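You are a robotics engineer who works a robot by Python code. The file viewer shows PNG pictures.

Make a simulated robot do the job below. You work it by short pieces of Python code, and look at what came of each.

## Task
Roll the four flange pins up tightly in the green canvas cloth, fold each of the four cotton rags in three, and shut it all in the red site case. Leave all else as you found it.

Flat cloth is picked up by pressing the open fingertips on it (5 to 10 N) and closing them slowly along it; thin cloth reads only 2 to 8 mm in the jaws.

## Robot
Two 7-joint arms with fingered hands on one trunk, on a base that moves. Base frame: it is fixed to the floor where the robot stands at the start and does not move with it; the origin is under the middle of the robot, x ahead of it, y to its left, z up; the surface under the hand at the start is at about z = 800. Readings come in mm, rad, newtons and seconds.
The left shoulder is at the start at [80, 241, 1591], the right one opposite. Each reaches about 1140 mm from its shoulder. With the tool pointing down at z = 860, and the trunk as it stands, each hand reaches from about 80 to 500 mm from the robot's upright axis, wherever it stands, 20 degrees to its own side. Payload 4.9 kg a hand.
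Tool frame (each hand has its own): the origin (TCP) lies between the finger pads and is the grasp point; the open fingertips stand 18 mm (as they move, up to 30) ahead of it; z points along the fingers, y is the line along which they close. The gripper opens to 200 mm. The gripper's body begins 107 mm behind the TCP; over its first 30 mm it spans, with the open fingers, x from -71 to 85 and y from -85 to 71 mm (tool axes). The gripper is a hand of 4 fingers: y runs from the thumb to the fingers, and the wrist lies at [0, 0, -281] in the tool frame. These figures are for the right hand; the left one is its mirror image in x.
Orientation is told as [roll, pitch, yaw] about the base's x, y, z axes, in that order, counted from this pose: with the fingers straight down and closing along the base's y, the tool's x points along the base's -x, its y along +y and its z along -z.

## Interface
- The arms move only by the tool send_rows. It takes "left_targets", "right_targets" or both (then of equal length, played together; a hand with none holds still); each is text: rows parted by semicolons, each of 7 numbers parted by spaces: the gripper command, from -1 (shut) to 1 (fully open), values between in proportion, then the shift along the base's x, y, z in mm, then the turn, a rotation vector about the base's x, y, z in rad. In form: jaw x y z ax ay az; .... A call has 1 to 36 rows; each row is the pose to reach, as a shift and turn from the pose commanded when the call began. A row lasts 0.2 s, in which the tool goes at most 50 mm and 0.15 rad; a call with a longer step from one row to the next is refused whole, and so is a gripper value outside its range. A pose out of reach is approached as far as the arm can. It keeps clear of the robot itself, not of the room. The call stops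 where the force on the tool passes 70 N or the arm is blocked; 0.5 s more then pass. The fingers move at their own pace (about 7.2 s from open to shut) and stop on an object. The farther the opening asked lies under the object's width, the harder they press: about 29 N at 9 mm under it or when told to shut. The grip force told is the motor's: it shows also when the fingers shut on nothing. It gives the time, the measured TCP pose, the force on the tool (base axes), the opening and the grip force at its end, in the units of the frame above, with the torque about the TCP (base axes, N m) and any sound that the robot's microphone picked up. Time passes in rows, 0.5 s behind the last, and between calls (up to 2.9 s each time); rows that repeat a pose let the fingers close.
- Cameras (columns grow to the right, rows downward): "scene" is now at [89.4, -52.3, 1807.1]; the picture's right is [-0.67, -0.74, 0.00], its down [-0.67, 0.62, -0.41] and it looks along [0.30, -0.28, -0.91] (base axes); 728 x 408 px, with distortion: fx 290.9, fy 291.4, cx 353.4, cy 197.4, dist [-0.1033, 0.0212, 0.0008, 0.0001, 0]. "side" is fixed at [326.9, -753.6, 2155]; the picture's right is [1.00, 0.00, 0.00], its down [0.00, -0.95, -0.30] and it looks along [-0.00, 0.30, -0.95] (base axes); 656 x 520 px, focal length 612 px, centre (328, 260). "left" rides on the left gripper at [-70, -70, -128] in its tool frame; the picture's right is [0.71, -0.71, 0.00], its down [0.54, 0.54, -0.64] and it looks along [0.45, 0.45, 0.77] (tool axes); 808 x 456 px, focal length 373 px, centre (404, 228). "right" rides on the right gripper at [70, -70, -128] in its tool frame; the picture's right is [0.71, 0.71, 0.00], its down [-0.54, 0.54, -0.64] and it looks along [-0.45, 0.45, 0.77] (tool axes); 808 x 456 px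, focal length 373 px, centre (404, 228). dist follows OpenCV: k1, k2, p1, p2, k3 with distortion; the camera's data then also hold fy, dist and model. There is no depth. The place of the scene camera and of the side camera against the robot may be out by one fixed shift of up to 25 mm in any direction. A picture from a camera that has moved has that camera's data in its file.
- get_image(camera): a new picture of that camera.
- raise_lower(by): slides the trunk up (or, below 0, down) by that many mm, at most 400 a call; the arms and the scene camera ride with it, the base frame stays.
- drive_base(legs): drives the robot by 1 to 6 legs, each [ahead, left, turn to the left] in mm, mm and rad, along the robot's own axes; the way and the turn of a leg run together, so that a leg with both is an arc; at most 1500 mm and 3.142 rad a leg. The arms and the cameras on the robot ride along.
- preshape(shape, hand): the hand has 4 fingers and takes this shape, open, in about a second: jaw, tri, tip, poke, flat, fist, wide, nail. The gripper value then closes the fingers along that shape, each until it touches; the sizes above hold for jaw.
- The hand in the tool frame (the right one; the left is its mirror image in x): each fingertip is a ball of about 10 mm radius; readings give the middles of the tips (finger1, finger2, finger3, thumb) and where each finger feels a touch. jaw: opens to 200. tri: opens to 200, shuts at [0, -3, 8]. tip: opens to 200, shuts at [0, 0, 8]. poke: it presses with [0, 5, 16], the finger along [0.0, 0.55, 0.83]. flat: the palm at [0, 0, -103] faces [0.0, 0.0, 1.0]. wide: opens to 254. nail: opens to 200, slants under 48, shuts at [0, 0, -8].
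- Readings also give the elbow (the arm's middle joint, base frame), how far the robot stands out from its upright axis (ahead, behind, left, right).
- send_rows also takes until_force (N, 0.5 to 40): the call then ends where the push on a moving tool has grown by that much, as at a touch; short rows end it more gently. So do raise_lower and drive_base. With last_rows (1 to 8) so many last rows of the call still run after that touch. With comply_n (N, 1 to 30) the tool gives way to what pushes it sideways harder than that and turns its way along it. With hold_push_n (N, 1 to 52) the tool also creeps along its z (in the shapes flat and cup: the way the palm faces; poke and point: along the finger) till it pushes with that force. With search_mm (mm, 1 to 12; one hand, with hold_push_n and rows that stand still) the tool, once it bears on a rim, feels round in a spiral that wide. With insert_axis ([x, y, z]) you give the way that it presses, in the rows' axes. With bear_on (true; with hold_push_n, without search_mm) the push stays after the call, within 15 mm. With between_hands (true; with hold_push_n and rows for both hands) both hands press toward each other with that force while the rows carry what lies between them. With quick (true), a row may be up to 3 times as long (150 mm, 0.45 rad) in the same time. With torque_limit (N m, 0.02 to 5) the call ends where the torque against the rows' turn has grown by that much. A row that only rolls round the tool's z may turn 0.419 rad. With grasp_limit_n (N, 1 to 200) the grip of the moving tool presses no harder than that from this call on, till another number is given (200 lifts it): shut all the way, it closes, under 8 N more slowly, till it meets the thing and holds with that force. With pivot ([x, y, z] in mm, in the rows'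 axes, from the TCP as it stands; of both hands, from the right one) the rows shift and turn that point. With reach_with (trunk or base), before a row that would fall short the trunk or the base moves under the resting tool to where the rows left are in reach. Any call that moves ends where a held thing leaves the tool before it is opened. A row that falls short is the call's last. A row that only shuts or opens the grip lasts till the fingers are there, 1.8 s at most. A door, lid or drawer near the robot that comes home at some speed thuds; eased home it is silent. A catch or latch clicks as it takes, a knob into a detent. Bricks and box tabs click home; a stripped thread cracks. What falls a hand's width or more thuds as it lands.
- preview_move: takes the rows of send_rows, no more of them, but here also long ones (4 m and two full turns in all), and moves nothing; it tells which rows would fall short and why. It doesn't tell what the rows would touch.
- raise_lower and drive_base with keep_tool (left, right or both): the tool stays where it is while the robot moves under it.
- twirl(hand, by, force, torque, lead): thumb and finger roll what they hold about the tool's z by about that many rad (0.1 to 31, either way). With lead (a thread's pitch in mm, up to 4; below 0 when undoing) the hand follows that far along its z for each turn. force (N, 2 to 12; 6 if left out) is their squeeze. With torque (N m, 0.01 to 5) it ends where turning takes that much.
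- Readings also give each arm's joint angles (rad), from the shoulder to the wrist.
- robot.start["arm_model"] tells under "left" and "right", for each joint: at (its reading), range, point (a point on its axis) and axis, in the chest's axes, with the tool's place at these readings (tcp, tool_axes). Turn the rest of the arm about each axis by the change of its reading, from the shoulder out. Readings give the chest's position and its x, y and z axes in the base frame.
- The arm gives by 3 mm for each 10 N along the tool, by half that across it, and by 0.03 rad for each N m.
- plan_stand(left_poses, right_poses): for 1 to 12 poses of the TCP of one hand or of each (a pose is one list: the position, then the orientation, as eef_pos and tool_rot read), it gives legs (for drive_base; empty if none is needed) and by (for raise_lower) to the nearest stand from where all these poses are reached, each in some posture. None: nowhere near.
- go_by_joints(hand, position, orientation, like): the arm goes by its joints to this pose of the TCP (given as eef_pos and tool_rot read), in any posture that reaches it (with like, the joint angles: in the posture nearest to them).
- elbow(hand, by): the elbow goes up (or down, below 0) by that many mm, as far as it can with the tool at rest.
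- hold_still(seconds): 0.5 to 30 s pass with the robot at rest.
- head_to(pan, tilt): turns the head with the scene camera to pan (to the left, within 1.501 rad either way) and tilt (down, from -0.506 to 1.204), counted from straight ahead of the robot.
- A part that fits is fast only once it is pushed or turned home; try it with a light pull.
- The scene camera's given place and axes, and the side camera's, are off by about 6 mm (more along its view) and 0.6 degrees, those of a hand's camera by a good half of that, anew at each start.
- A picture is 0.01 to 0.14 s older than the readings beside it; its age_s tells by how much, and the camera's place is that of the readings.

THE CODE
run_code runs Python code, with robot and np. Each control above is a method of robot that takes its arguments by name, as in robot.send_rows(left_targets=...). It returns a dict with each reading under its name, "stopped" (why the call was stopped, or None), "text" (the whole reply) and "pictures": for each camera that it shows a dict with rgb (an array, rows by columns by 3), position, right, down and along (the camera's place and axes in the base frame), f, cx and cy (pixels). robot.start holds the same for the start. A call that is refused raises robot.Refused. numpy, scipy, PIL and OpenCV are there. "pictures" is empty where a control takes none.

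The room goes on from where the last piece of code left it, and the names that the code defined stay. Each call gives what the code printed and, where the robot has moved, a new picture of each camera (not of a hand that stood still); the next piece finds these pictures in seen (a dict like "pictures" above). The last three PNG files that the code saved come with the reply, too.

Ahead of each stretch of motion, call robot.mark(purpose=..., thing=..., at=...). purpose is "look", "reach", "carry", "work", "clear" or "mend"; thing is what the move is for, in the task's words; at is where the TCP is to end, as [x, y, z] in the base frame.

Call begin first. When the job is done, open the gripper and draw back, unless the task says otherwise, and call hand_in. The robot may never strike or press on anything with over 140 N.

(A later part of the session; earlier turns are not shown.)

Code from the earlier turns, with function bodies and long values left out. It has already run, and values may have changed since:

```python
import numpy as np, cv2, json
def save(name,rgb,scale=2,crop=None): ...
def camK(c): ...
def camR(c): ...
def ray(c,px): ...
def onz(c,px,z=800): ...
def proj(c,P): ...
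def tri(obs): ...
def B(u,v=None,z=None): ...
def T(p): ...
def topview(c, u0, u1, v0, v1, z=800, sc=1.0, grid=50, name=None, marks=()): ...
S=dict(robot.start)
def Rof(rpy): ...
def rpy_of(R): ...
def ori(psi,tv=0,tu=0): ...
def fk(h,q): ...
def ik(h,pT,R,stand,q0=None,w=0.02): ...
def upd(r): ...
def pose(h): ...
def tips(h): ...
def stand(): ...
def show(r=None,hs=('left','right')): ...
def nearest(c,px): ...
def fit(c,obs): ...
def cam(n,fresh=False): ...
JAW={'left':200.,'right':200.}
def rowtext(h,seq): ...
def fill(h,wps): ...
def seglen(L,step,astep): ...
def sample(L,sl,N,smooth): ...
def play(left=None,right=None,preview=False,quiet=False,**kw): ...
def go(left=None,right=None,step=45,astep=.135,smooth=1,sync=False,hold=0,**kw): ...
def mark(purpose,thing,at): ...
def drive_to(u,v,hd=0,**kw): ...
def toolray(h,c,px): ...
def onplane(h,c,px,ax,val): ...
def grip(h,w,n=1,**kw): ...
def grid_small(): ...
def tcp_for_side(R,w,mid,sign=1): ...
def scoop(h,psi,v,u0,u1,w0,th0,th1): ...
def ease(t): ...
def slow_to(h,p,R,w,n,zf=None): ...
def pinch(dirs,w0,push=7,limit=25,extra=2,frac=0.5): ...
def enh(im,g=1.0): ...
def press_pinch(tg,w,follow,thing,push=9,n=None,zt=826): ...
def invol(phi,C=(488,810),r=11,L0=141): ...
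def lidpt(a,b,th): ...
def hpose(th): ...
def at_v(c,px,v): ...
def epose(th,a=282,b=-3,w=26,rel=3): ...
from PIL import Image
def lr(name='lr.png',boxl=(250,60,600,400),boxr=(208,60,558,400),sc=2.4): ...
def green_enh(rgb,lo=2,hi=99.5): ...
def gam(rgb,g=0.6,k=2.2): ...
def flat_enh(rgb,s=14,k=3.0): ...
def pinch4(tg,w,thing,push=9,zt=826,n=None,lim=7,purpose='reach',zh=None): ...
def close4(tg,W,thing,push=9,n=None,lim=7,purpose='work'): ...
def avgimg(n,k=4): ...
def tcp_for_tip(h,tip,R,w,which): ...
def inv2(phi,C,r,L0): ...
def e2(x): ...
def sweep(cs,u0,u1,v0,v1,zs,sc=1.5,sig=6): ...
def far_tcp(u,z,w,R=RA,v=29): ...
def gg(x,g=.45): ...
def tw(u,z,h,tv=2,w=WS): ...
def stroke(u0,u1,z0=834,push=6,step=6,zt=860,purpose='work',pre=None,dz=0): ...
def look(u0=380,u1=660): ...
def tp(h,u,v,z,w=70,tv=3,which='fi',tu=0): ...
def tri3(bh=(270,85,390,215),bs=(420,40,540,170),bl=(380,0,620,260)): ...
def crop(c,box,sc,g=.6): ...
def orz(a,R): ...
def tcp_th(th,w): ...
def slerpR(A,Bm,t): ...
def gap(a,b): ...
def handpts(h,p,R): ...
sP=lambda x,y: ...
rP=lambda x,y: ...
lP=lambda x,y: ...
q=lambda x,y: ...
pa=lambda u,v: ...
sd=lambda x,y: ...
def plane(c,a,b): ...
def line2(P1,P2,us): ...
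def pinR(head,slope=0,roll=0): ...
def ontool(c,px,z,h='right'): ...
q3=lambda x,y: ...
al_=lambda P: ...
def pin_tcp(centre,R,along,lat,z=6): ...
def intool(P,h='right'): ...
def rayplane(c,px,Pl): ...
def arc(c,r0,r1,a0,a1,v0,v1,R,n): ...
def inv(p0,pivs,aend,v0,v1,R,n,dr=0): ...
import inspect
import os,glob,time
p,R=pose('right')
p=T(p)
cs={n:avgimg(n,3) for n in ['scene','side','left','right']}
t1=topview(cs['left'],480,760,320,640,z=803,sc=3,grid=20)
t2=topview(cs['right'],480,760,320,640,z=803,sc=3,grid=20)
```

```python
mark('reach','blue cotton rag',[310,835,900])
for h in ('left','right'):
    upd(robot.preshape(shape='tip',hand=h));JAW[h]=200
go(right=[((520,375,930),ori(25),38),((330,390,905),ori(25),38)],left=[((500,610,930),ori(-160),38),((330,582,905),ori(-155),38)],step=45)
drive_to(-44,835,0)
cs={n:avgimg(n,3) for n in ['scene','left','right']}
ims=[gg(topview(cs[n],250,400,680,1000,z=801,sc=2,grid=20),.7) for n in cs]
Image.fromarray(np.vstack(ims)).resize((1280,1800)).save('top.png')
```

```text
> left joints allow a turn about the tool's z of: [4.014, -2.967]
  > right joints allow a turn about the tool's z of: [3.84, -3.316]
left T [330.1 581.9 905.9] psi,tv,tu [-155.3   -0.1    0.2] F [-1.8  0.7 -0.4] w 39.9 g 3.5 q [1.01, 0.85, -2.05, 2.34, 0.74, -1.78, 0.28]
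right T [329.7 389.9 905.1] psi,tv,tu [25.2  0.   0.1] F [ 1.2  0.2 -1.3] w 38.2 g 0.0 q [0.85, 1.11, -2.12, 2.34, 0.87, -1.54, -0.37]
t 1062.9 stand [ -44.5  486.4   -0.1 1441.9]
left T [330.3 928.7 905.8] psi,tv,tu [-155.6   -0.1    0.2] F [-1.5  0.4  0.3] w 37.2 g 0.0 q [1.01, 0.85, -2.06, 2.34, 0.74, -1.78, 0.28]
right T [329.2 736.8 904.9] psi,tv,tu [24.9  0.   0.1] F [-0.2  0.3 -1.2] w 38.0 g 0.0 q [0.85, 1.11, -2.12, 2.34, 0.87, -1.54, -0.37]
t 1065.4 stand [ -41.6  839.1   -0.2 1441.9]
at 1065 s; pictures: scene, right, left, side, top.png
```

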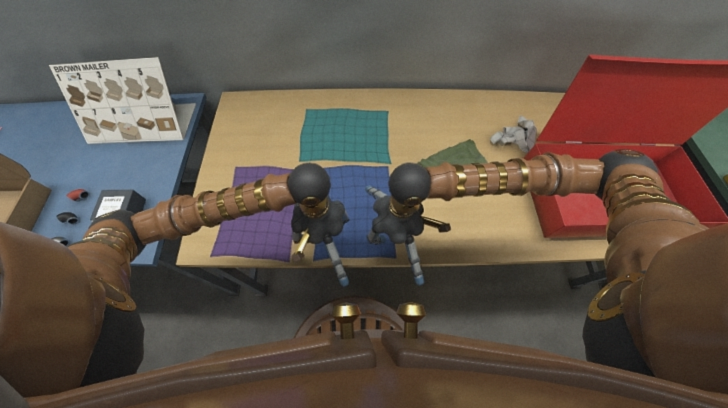

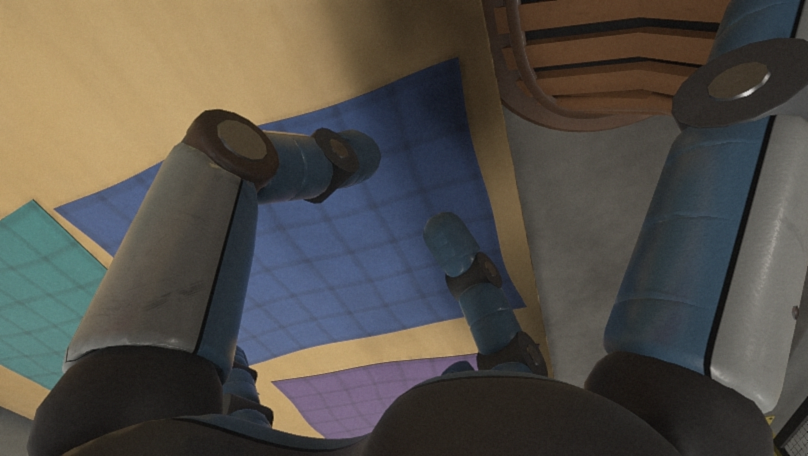

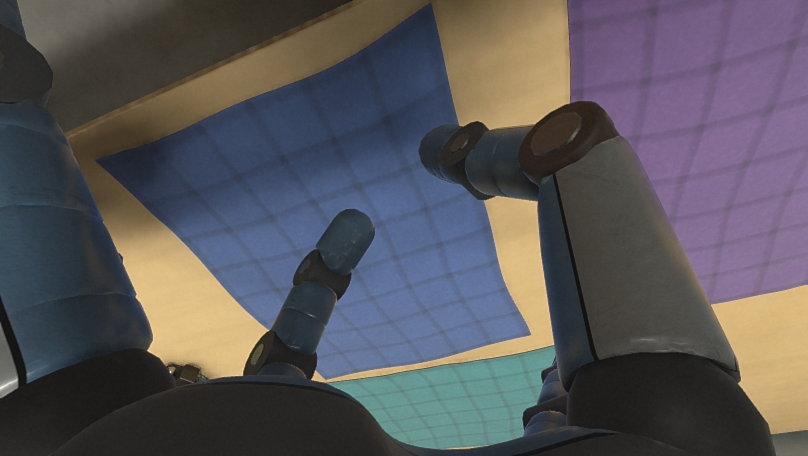

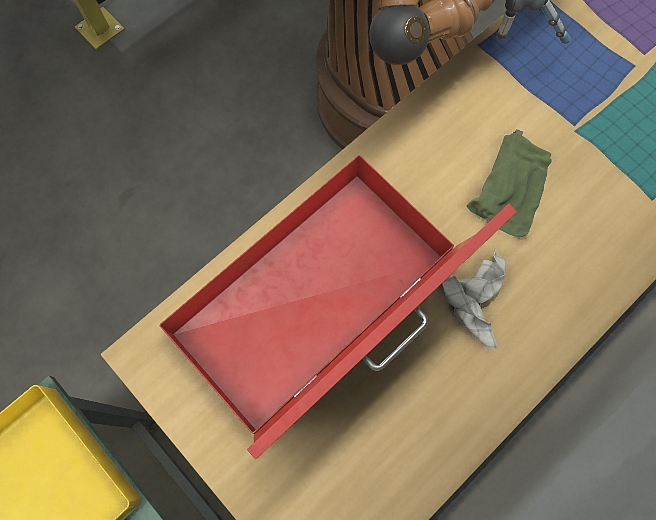

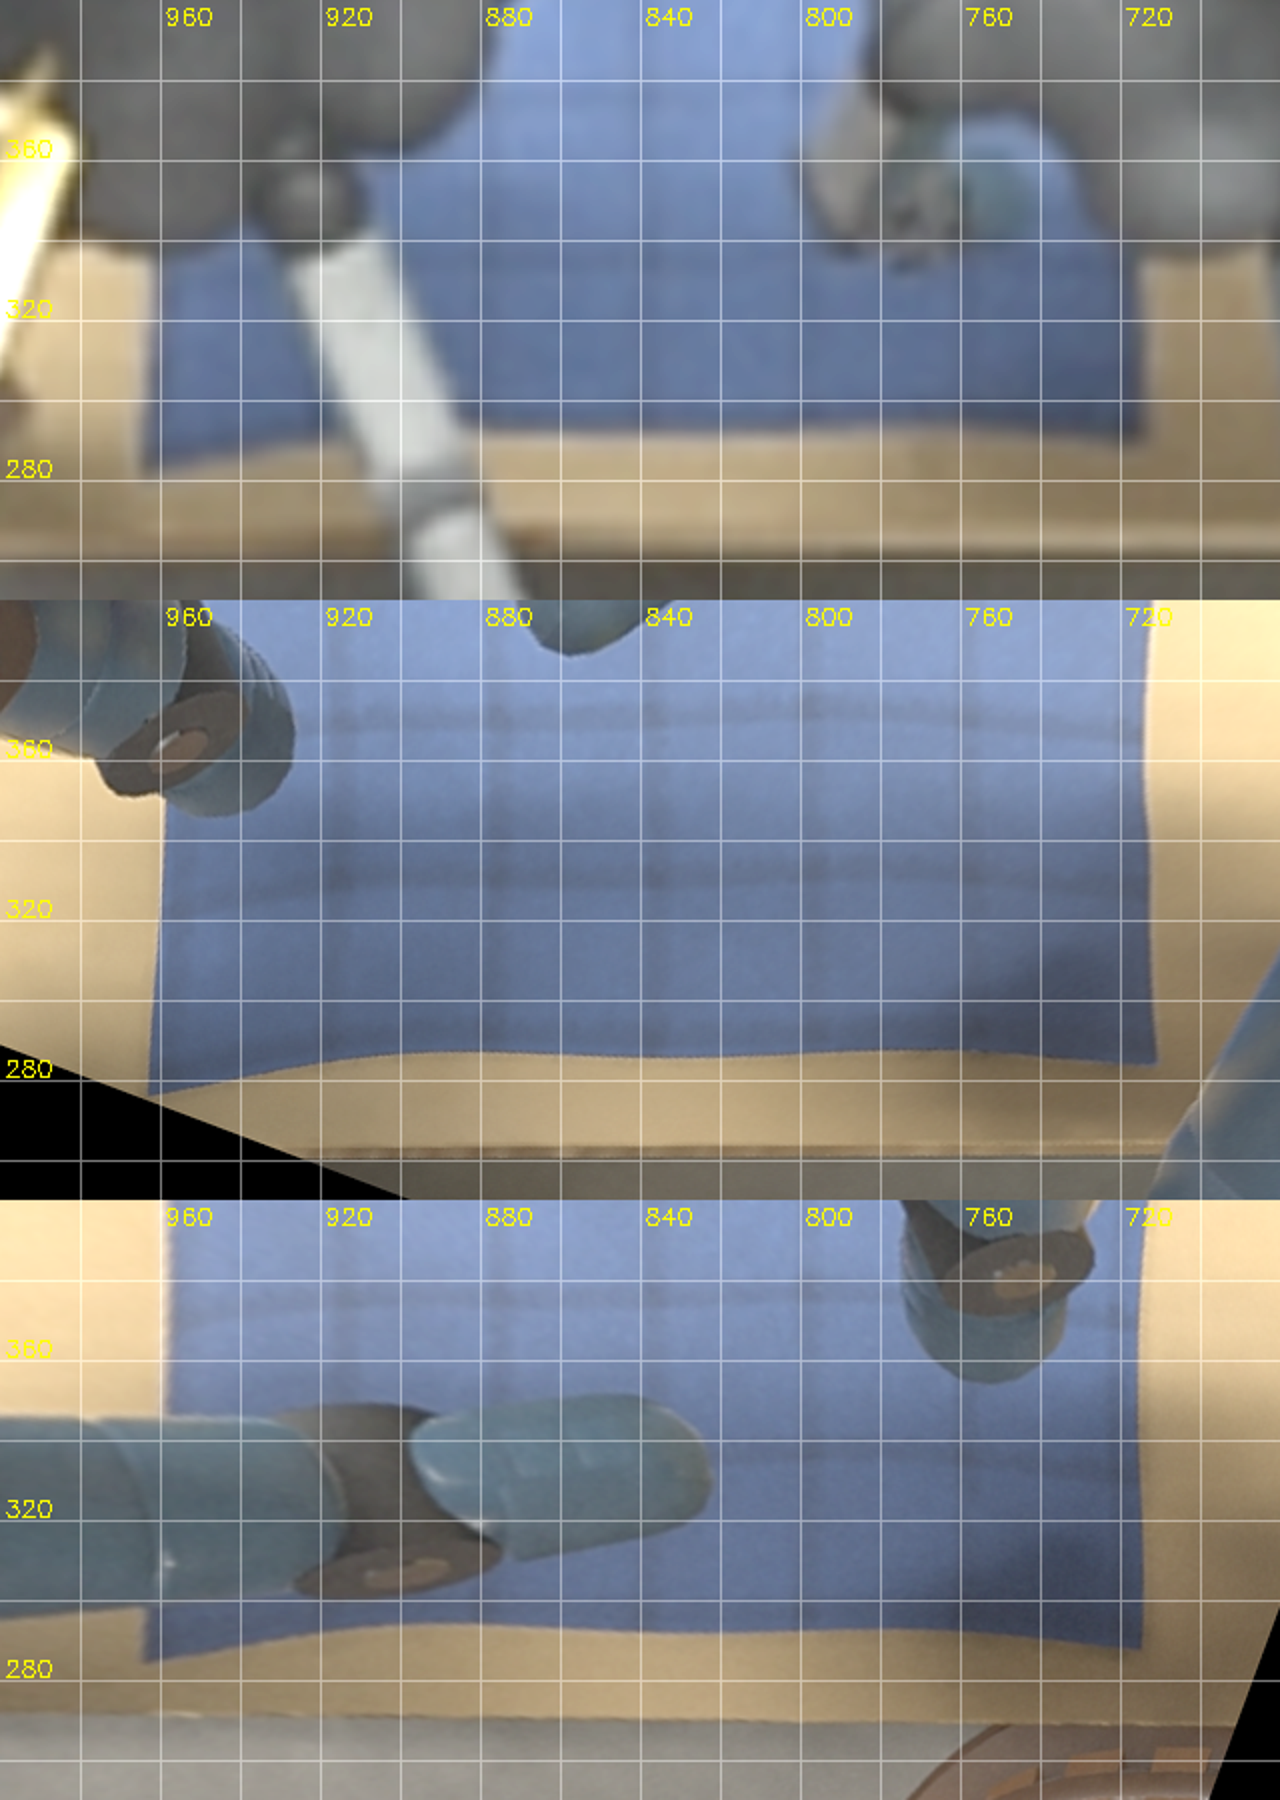

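```python
def asif(wps,st):
    "waypoints meant for stand st=(u,v,heading,chest z), moved to the present stand"
    su,sv,sh,sz=stand();a=sh-st[2];c,s=np.cos(np.radians(a)),np.sin(np.radians(a));out=[]
    for p,R,w in wps:
        d=np.array(p[:2],float)-st[:2];out.append((np.array([su+c*d[0]-s*d[1],sv+s*d[0]+c*d[1],p[2]+sz-st[3]]),orz(a,R),w))
    return out
def pv(L,Rr,st):
    a={}
    if L: a['left_targets']=rowtext('left',asif(L,st))
    if Rr: a['right_targets']=rowtext('right',asif(Rr,st))
    t=robot.preview_move(**a)['text'];print(st,t[:700].replace('\n',' | '))
# mat: left hand far
L=[((540,-100,1255),ori(-215),0),((561,-245,1240),ori(-245),0),((561,-245,1130),ori(-245),0),((561,-100,1000),ori(-245),0),((561,76,825),ori(-245),0)]
Rr=[((450,-200,1255),ori(-35),0),((427,-245,1240),ori(-65),0),((427,-245,1130),ori(-65),0),((427,-100,1000),ori(-65),0),((427,76,825),ori(-65),0)]
for st in [(-44,-85,0,1600),(-44,0,0,1600),(-44,100,-20,1600),(-44,200,-30,1600)]: pv(L,Rr,np.array(st))
# canvas: right hand far
L=[((450,-100,1255),ori(-155),0),((427,-275,1240),ori(-115),0),((427,-275,1130),ori(-115),0),((427,-100,1000),ori(-115),0),((427,46,825),ori(-115),0)]
Rr=[((540,-200,1255),ori(25),0),((561,-275,1240),ori(65),0),((561,-275,1130),ori(65),0),((561,-100,1000),ori(65),0),((561,46,825),ori(65),0)]
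for st in [(-44,-85,0,1600),(-44,-200,0,1600),(-44,-250,15,1600)]: pv(L,Rr,np.array(st))
```

```text
[ -44  -85    0 1600] every row is in reach | left fingertips at the last pose, as now bent (base frame): [[1169.0, 408.0, 679.0], [1088.0, 283.0, 658.0], [1060.0, 138.0, 678.0], [1141.0, 262.0, 658.0]] | right fingertips at the last pose, as now bent (base frame): [[1077.0, 504.0, 678.0], [1049.0, 360.0, 659.0], [968.0, 235.0, 680.0], [997.0, 381.0, 659.0]]
[ -44    0    0 1600] every row is in reach | left fingertips at the last pose, as now bent (base frame): [[1107.0, 350.0, 679.0], [1026.0, 225.0, 658.0], [998.0, 80.0, 678.0], [1079.0, 204.0, 658.0]] | right fingertips at the last pose, as now bent (base frame): [[1015.0, 446.0, 678.0], [987.0, 302.0, 659.0], [906.0, 178.0, 680.0], [935.0, 323.0, 659.0]]
[ -44  100  -20 1600] every row is in reach | left fingertips at the last pose, as now bent (base frame): [[1117.0, 455.0, 679.0], [1084.0, 310.0, 658.0], [1107.0, 164.0, 678.0], [1141.0, 308.0, 658.0]] | right fingertips at the last pose, as now bent (base frame): [[998.0, 514.0, 678.0], [1021.0, 369.0, 659.0], [987.0, 224.0, 680.0], [965.0, 371.0, 659.0]]
[ -44  200  -30 1600] every row is in reach | left fingertips at the last pose, as now bent (base frame): [[1106.0, 455.0, 679.0], [1098.0, 306.0, 658.0], [1146.0, 166.0, 678.0], [1155.0, 314.0, 658.0]] | right fingertips at the last pose, as now bent (base frame): [[978.0, 492.0, 678.0], [1026.0, 353.0, 659.0], [1018.0, 205.0, 680.0], [970.0, 345.0, 659.0]]
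[ -44  -85    0 1600] every row is in reach | left fingertips at the last pose, as now bent (base frame): [[862.0, 305.0, 679.0], [1010.0, 324.0, 658.0], [1139.0, 395.0, 678.0], [992.0, 378.0, 658.0]] | right fingertips at the last pose, as now bent (base frame): [[955.0, 208.0, 678.0], [1084.0, 279.0, 659.0], [1231.0, 297.0, 680.0], [1101.0, 226.0, 659.0]]
[ -44 -200    0 1600] right hand would fall short: row 5 (row 5: the arm is stretched; short by 10.0 mm and 0.0 rad; the last pose is in reach with the trunk moved by -150.0 mm; with reach_with the robot looks for a place from which the rows are in reach) | left fingertips at the last pose, as now bent (base frame): [[946.0, 384.0, 679.0], [1094.0, 402.0, 658.0], [1223.0, 474.0, 678.0], [1076.0, 456.0, 658.0]] | right fingertips at the last pose, as now bent (base frame): [[1039.0, 286.0, 678.0], [1168.0, 357.0, 659.0], [1315.0, 376.0, 680.0], [1185.0, 304.0, 659.0]]
[ -44 -250   15 1600] every row is in reach | left fingertips at the last pose, as now bent (base frame): [[921.0, 321.0, 679.0], [1068.0, 301.0, 658.0], [1211.0, 336.0, 678.0], [1065.0, 357.0, 658.0]] | right fingertips at the last pose, as now bent (base frame): [[985.0, 203.0, 678.0], [1128.0, 238.0, 659.0], [1275.0, 218.0, 680.0], [1131.0, 182.0, 659.0]]
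at 1065 s; pictures: scene, side
```

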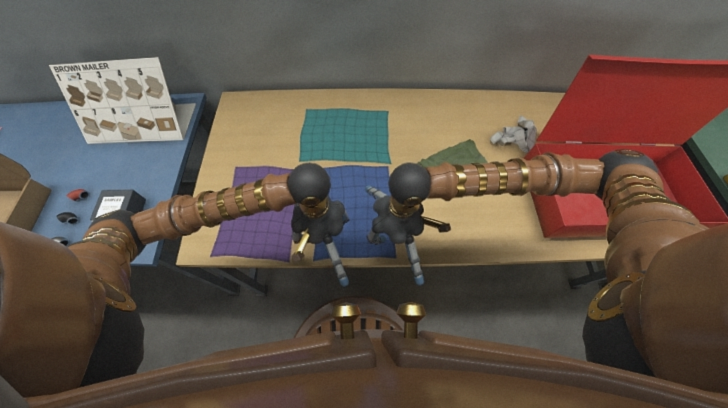

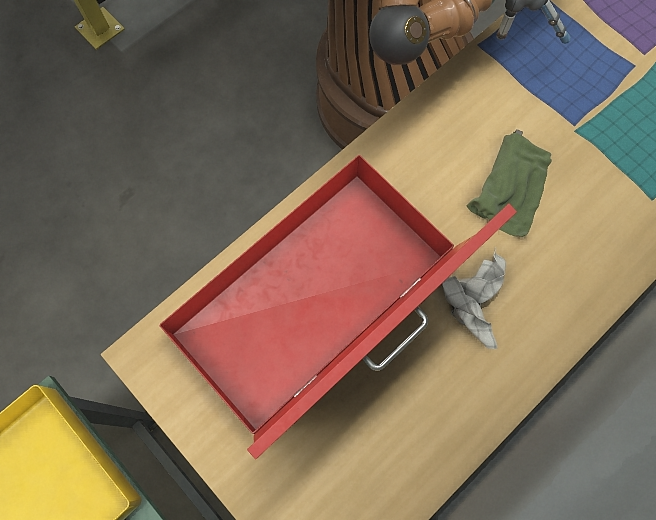

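```python
RL,RR=ori(-155),ori(25)
go(left=[((312,923.5,850),RL,38)],right=[((312,751.5,850),RR,38)],step=30,quiet=True)
r=press_pinch({'left':((312,923.5),RL,(0,-1)),'right':((312,751.5),RR,(0,1))},38,17,'blue cotton rag')
mark('carry','blue cotton rag',[330,838,900])
go(left=[((314,906,840),RL,0),((330,906,900),RL,0)],right=[((314,769,840),RR,0),((330,769,900),RR,0)],step=20,grasp_limit_n=12)
```

```text
{'left': (np.float64(819.3), np.float64(8.0)), 'right': (np.float64(819.2), np.float64(11.0))}
  > left_mean force: [0.62, 3.37, 9.54]
  > right_mean force: [-1.15, -1.29, 8.81]
  > left joints allow a turn about the tool's z of: [4.014, -3.316]
  > right joints allow a turn about the tool's z of: [4.189, -3.142]
left T [311.9 906.8 820.7] psi,tv,tu [-155.     0.     0.3] F [-1.8  2.3  9.7] w 0.0 g 6.8 q [1.0, 0.79, -2.2, 2.19, 0.61, -1.64, 0.3]
right T [312.7 768.6 819.3] psi,tv,tu [24.9 -0.1  0. ] F [ 0.3 -1.3  9.5] w 0.0 g 6.5 q [0.79, 1.0, -2.24, 2.18, 0.73, -1.45, -0.36]
t 1072.2 stand [ -41.6  839.4   -0.2 1442. ]
left [[-119.8, -0.3, 4.4], [0.0, 9.4, 8.5], [127.0, 0.4, 2.1], [0.3, -10.9, 8.7]]
right [[128.4, -0.1, 0.9], [0.1, 6.7, 8.4], [-123.6, 0.1, 1.4], [0.4, -7.4, 7.8]]
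  > left joints allow a turn about the tool's z of: [4.189, -2.967]
  > right joints allow a turn about the tool's z of: [3.84, -3.316]
left T [330.5 905.5 896.7] psi,tv,tu [-155.     0.     0.1] F [-2.5  0.7  0.4] w 0.0 g 12.3 q [0.93, 0.83, -2.04, 2.3, 0.74, -1.77, 0.33]
right T [329.3 768.7 896.1] psi,tv,tu [25.2  0.2 -0.2] F [ 0.3  0.  -1.4] w 0.0 g 3.0 q [0.77, 1.07, -2.09, 2.3, 0.86, -1.57, -0.35]
t 1074.1 stand [ -41.6  839.4   -0.2 1442.6]
at 1074 s; pictures: scene, right, left, side
```

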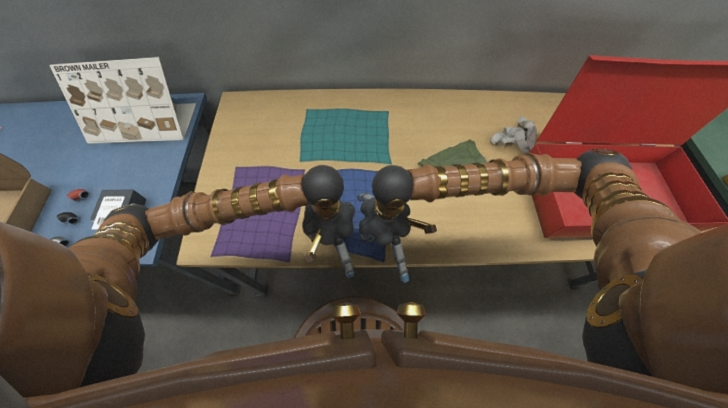

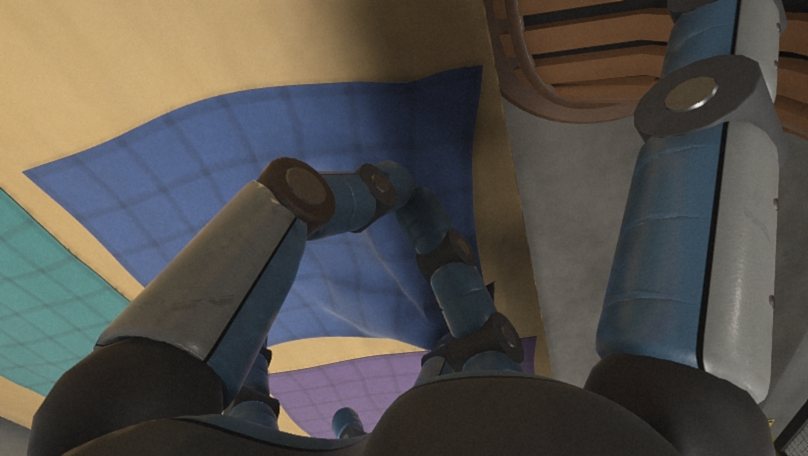

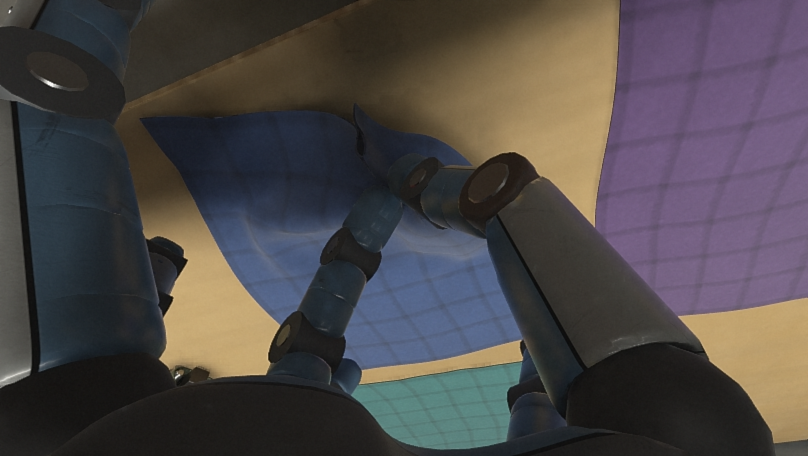

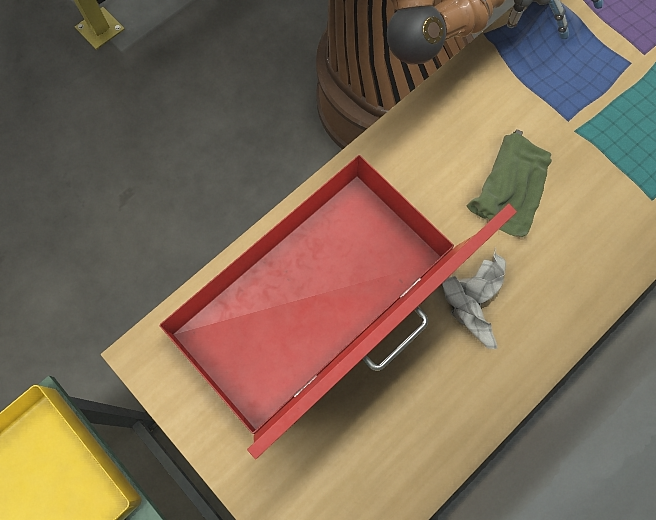

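```python
cs={n:avgimg(n,3) for n in ['left','right']}
ims=[gg(topview(cs[n],250,480,680,1000,z=801,sc=2.5,grid=20),.6) for n in cs]
Image.fromarray(np.hstack(ims)).save('top.png')
print(S['left_fingertips'],S['right_fingertips'])
```

```text
[[-115.9, 0.0, 6.6], [0.1, 8.4, 8.5], [127.0, 0.4, 2.1], [0.3, -10.9, 8.7]] [[130.2, 0.7, -0.4], [0.6, 8.2, 8.3], [-126.8, 0.1, 1.3], [0.5, -8.1, 8.5]]
at 1080 s; pictures: top.png
```

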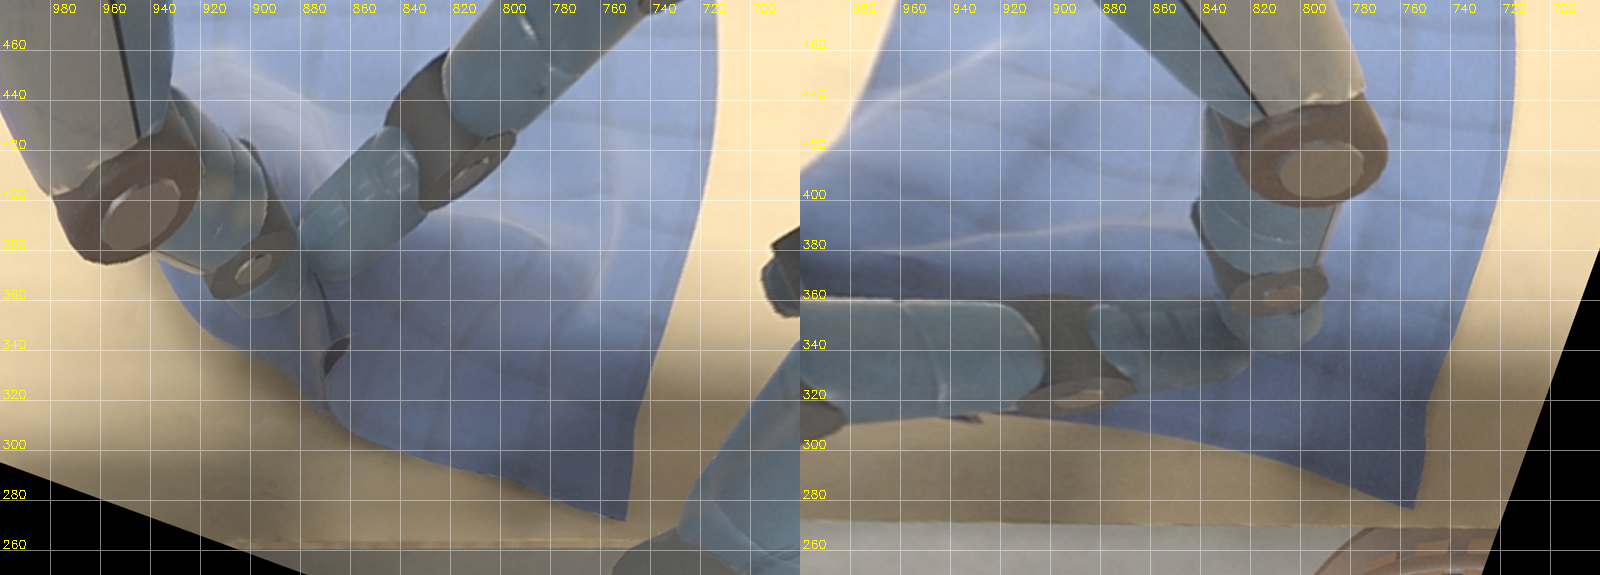

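```python
mark('mend','blue cotton rag',[305,790,820])
go(left=[((322,925,850),ori(-170,0,-18),0)],right=[((308,775,865),ori(-10),46)],step=12,hold=3,quiet=True)
cs={n:avgimg(n,3) for n in ['left','right']}
ims=[gg(topview(cs[n],250,480,680,1000,z=801,sc=2.5,grid=20),.6) for n in cs]
Image.fromarray(np.hstack(ims)).save('top.png');show()
```

```text
left T [321.7 925.  849.5] psi,tv,tu [-169.9   -0.1  -18.5] F [-2.6  0.8 -0.5] w 0.0 g 12.3 q [1.22, 0.98, -2.29, 2.28, 0.76, -1.2, -0.1]
right T [307.9 774.9 865.2] psi,tv,tu [-9.7 -0.   0.1] F [ 0.7  0.2 -0.4] w 45.8 g 0.1 q [0.89, 0.88, -2.14, 2.27, 0.7, -1.66, 0.15]
t 1083.7 stand [ -41.6  839.4   -0.2 1442.6]
at 1084 s; pictures: scene, right, left, side, top.png
```

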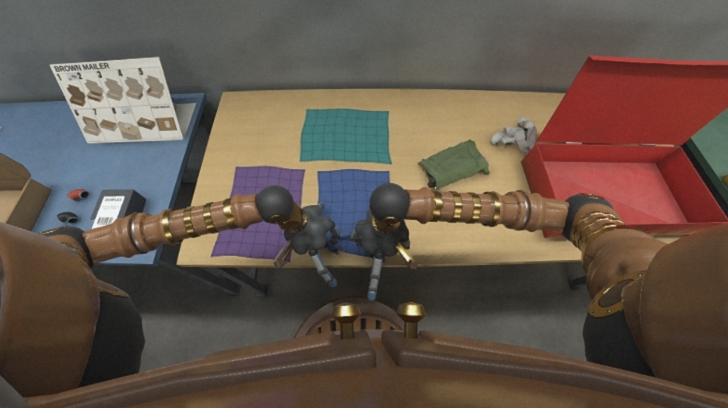

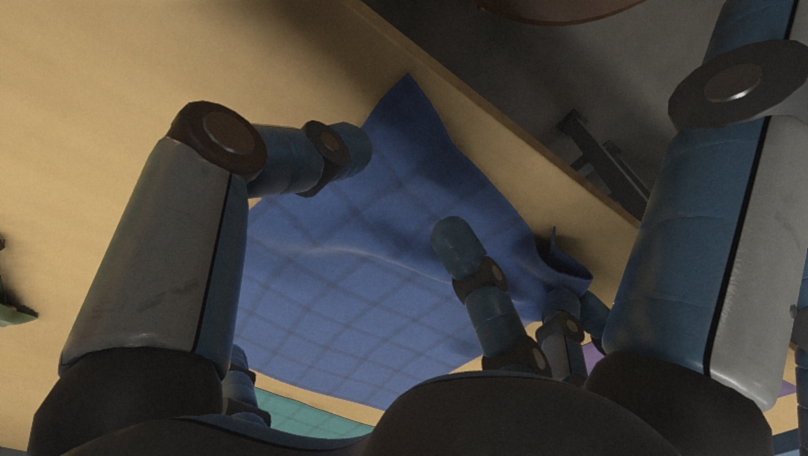

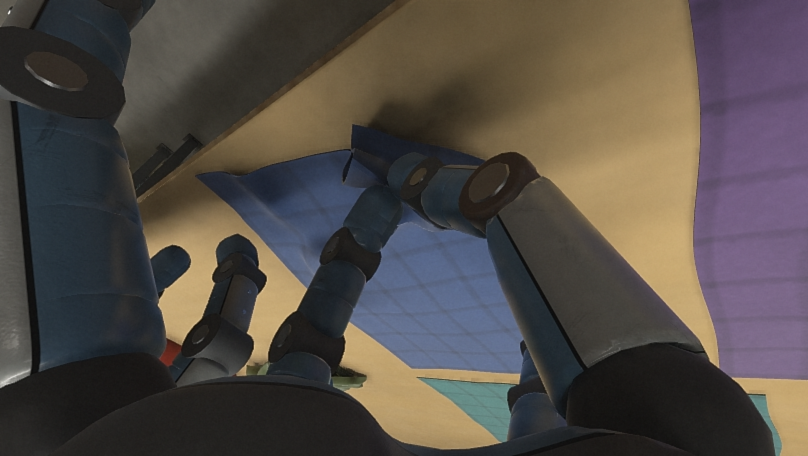

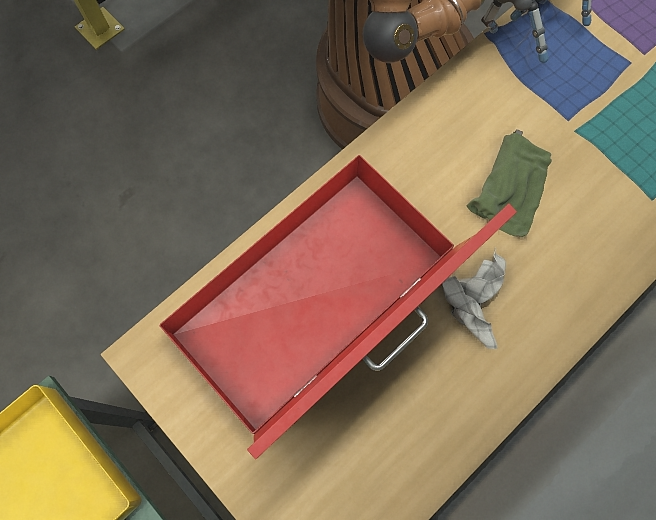

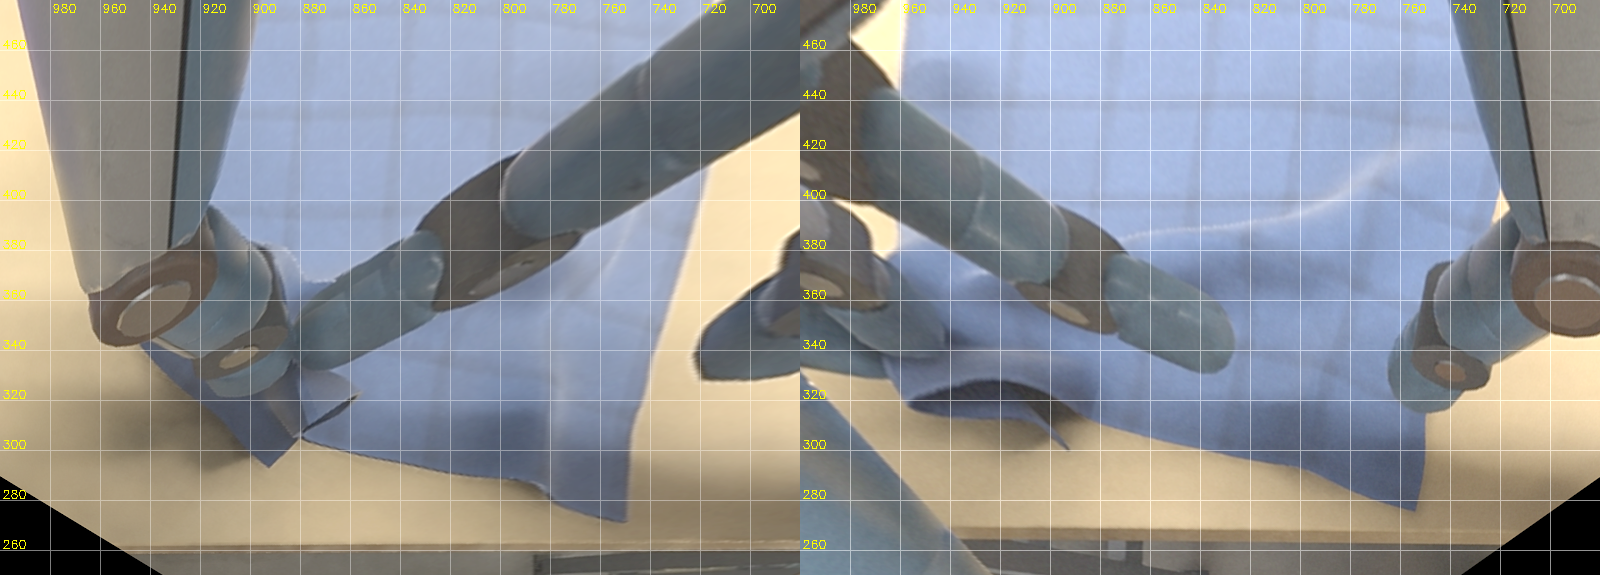

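```python
pl,Rl=pose('left')
print(gap((T(pl),Rl),(np.array([312,796,819.]),ori(-8))))
go(right=[((312,795,842),ori(-8),46)],step=15,quiet=True)
r=press_pinch({'right':((312,795),ori(-8),(0,1))},46,10,'blue cotton rag')
```

```text
34.2099620506746
{'right': (np.float64(819.3), np.float64(10.7))}
  > left_mean force: [-2.64, 2.14, -0.72]
  > right_mean force: [1.84, 0.06, 5.94]
  > right_touch: [-, [4.6, -2.5, 18.4], -, -]
  > right joints allow a turn about the tool's z of: [3.491, -3.84]
right T [312.8 805.6 817.5] psi,tv,tu [-8.1 -0.3  0.1] F [1.7 1.5 4.4] w 16.4 g 6.8 q [0.82, 0.83, -2.16, 2.14, 0.65, -1.59, 0.12]
t 1091.3 stand [ -41.6  839.4   -0.2 1442.6]
right [[129.6, 0.7, -0.3], [0.6, -3.8, 6.3], [-129.2, 0.6, -1.1], [-0.2, -26.0, 5.0]]
at 1092 s; pictures: scene, right, side
```

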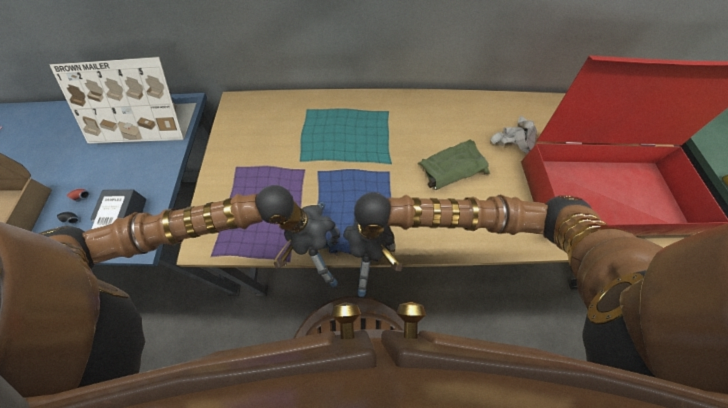

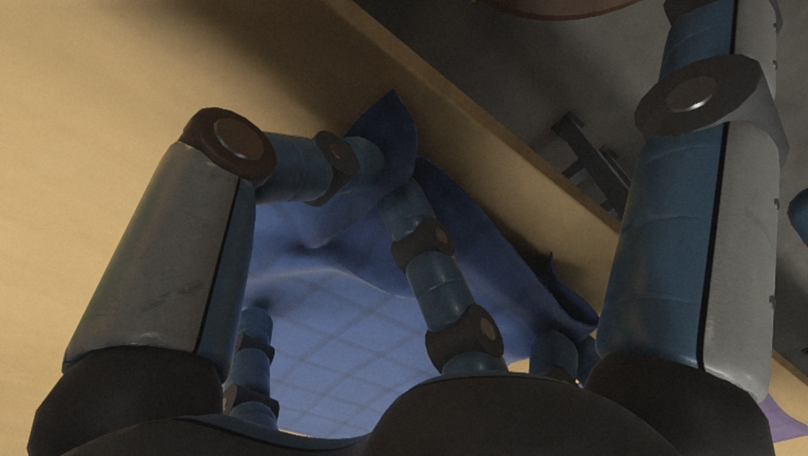

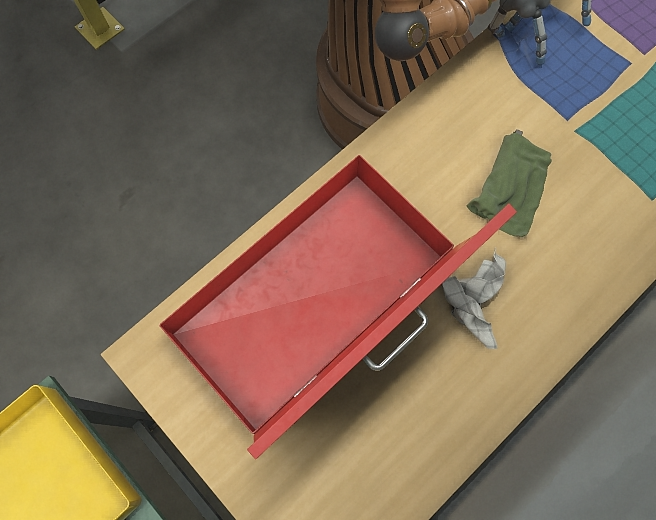

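```python
mark('carry','blue cotton rag',[420,858,1100])
go(left=[((324,925,865),ori(-167,0,-14),0),((350,922,930),ori(-155),0),((430,922,1100),ori(-155),0)],right=[((314,800,845),ori(-3),0),((350,791,930),ori(25),0),((430,790,1100),ori(25),0)],step=30,sync=True,grasp_limit_n=12)
print(S['left_fingertips'],S['right_fingertips'])
```

```text
> left joints allow a turn about the tool's z of: [3.491, -2.618]
  > right joints allow a turn about the tool's z of: [3.491, -2.618]
left T [ 430.3  921.  1100.6] psi,tv,tu [-155.    -0.1    0.2] F [-2.4 -4.5 -1.7] w 0.0 g 12.8 q [0.71, 1.36, -1.61, 2.31, 1.38, -1.69, 0.46]
right T [ 429.8  790.  1098. ] psi,tv,tu [25.2  0.   0.1] F [ 0.5  5.9 -2.3] w 13.9 g 12.0 q [0.62, 1.31, -1.58, 2.27, 1.35, -1.73, -0.38]
t 1095.3 stand [ -41.6  839.4   -0.2 1441.4]
[[-115.9, 0.0, 6.6], [-1.8, 10.3, 9.9], [127.0, 0.4, 2.1], [0.3, -8.6, 9.4]] [[116.3, 0.5, 5.5], [-3.2, -2.2, 6.8], [-115.1, -0.2, 6.3], [0.1, -23.2, 5.2]]
at 1096 s; pictures: scene, right, left, side
```

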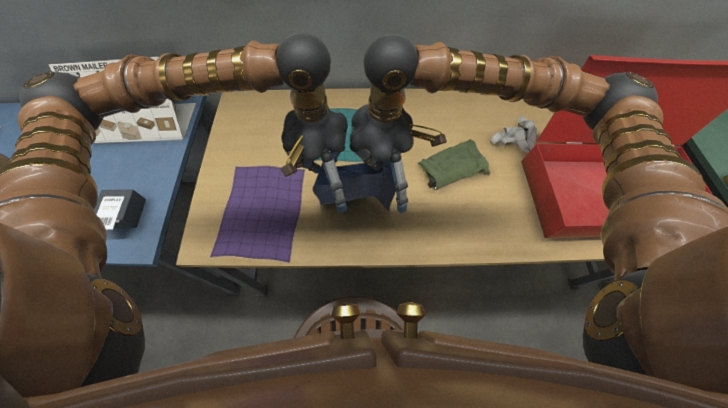

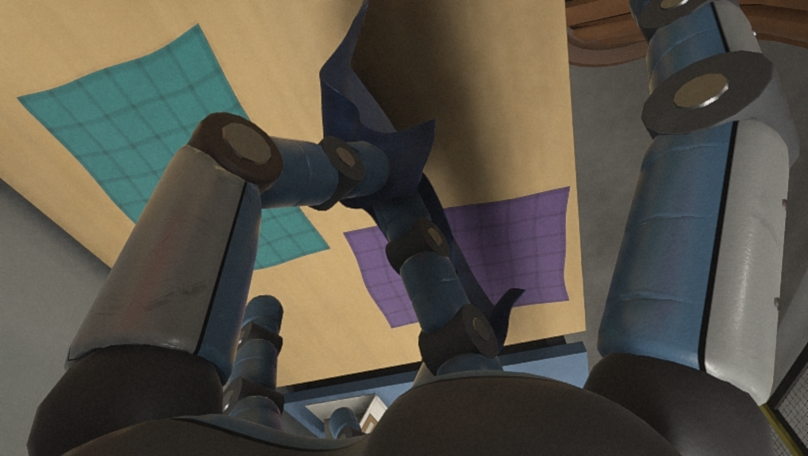

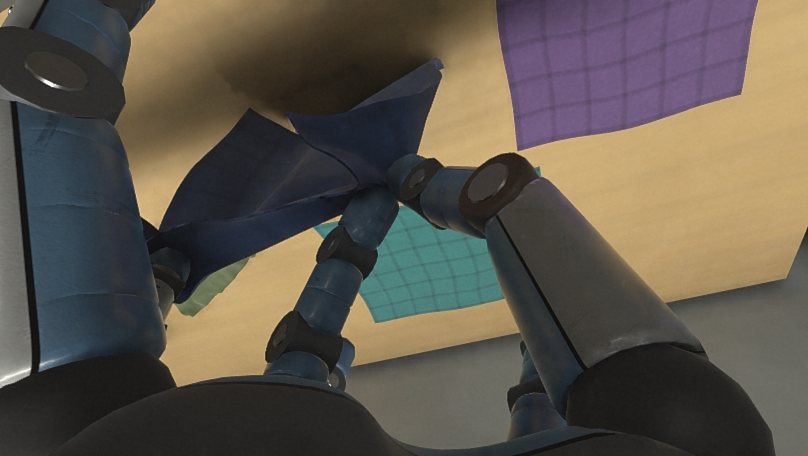

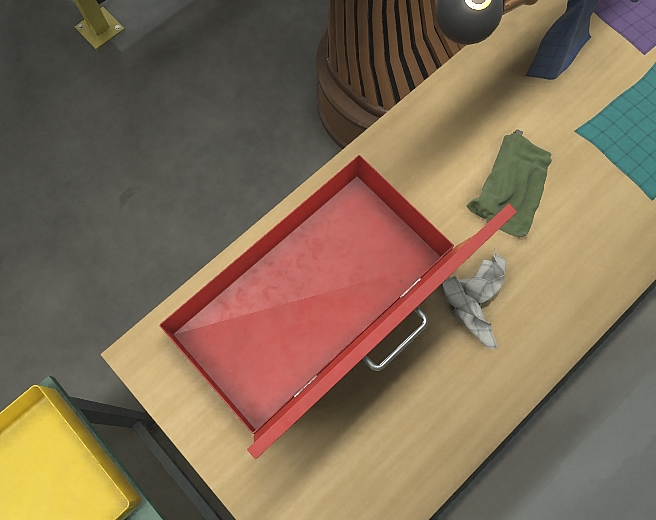

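```python
def pair(c,a,half=63,sense=25,tilt=2,w=0):
    "two hands about centre c, the pair yawed by a"
    d=np.array([-np.sin(np.radians(a)),np.cos(np.radians(a)),0])*half;c=np.array(c,float)
    return (c+d,orz(a,ori(-180+sense,0,-tilt)),w),(c-d,orz(a,ori(sense,0,tilt)),w)
def gopair(seq,**kw):
    return go(left=[s[0] for s in seq],right=[s[1] for s in seq],sync=True,**kw)
mark('carry','blue cotton rag',[499,-275,1140])
gopair([pair((430,855.5,1105),0)],step=10,quiet=True)
r=robot.raise_lower(by=158);upd(r)
drive_to(-44,-85,0)
c0=(T(pose('left')[0])+T(pose('right')[0]))/2;print(c0)
seq=[pair(c0+(np.array([499,-275,1150])-c0)*np.array([t,t,t*t]),-90*t) for t in np.linspace(0,1,7)[1:]]
gopair(seq,step=35,astep=.12,hold=2)
print(T(S['left_elbow']),T(S['right_elbow']))
```

```text
left T [ 438.2   17.1 1262.1] psi,tv,tu [-153.2   -0.1   -1.9] F [-1.9 -0.8  0.2] w 0.0 g 12.2 q [0.74, 1.35, -1.6, 2.32, 1.38, -1.66, 0.45]
right T [ 442.  -111.2 1263. ] psi,tv,tu [26.4  0.3  1.9] F [ 0.2  3.7 -0.9] w 14.1 g 12.3 q [0.64, 1.3, -1.57, 2.28, 1.36, -1.72, -0.38]
t 1105.2 stand [ -35.7  -76.6    1.5 1599.9]
[ 440.1  -47.  1262.5]
  > left_mean force: [-2.13, 2.02, 0.14]
  > right_mean force: [1.38, -0.3, -0.31]
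  > left joints allow a turn about the tool's z of: [1.745, -4.538]
  > right joints allow a turn about the tool's z of: [2.269, -4.363]
left T [ 561.6 -272.5 1150.5] psi,tv,tu [115.1   1.9  -0.1] F [-2.7 -0.9  0.7] w 0.0 g 12.3 q [-0.01, 1.34, -1.66, 1.44, 1.38, -1.45, -1.26]
right T [ 435.7 -272.6 1150. ] psi,tv,tu [-64.8  -1.7  -0.4] F [ 1.9  0.4 -1. ] w 14.1 g 12.3 q [1.13, 1.11, -1.83, 2.35, 1.03, -1.72, 0.83]
t 1110.0 stand [ -35.7  -76.2    1.6 1599.9]
[ 473.4  131.6 1493. ] [ 266.7 -651.  1393. ]
at 1110 s; pictures: scene, right, left, side
```

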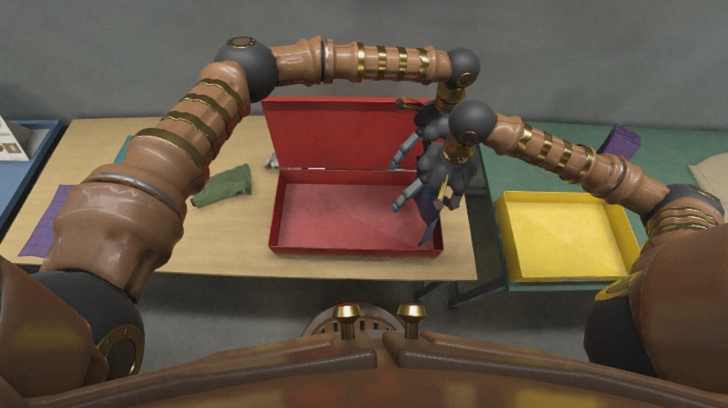

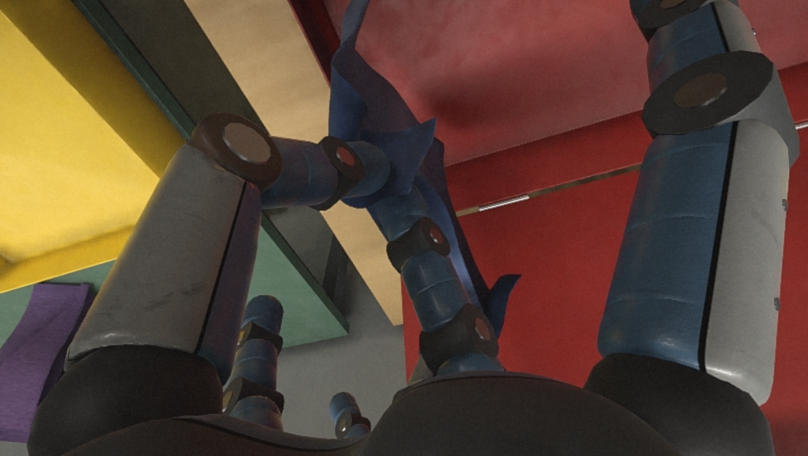

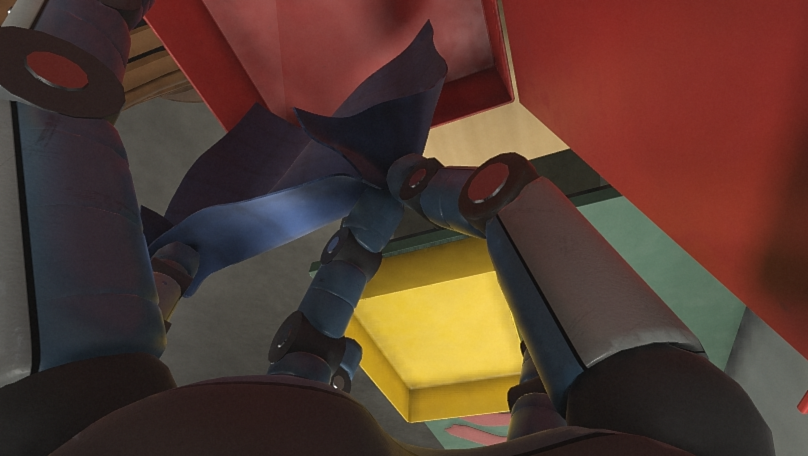

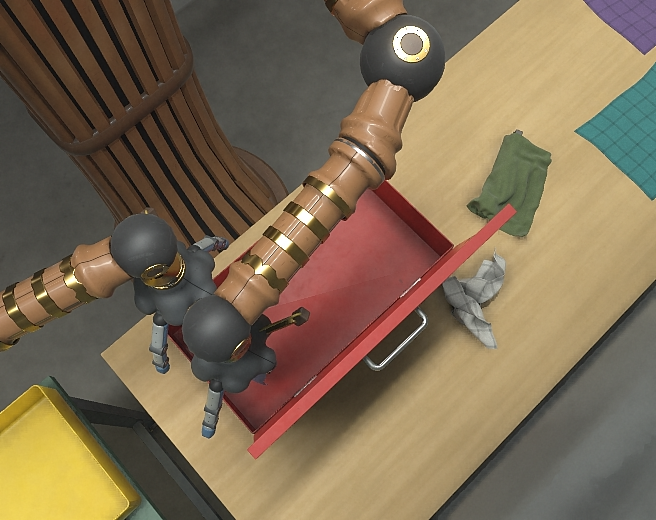

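```python
cs={n:avgimg(n,3) for n in ['scene','left','right']}
ims=[gg(topview(cs[n],300,700,-400,260,z=908,sc=1.4,grid=20),.7) for n in ['scene','right']]
Image.fromarray(np.hstack(ims)).save('top.png')
```

```text
at 1114 s; pictures: top.png
```

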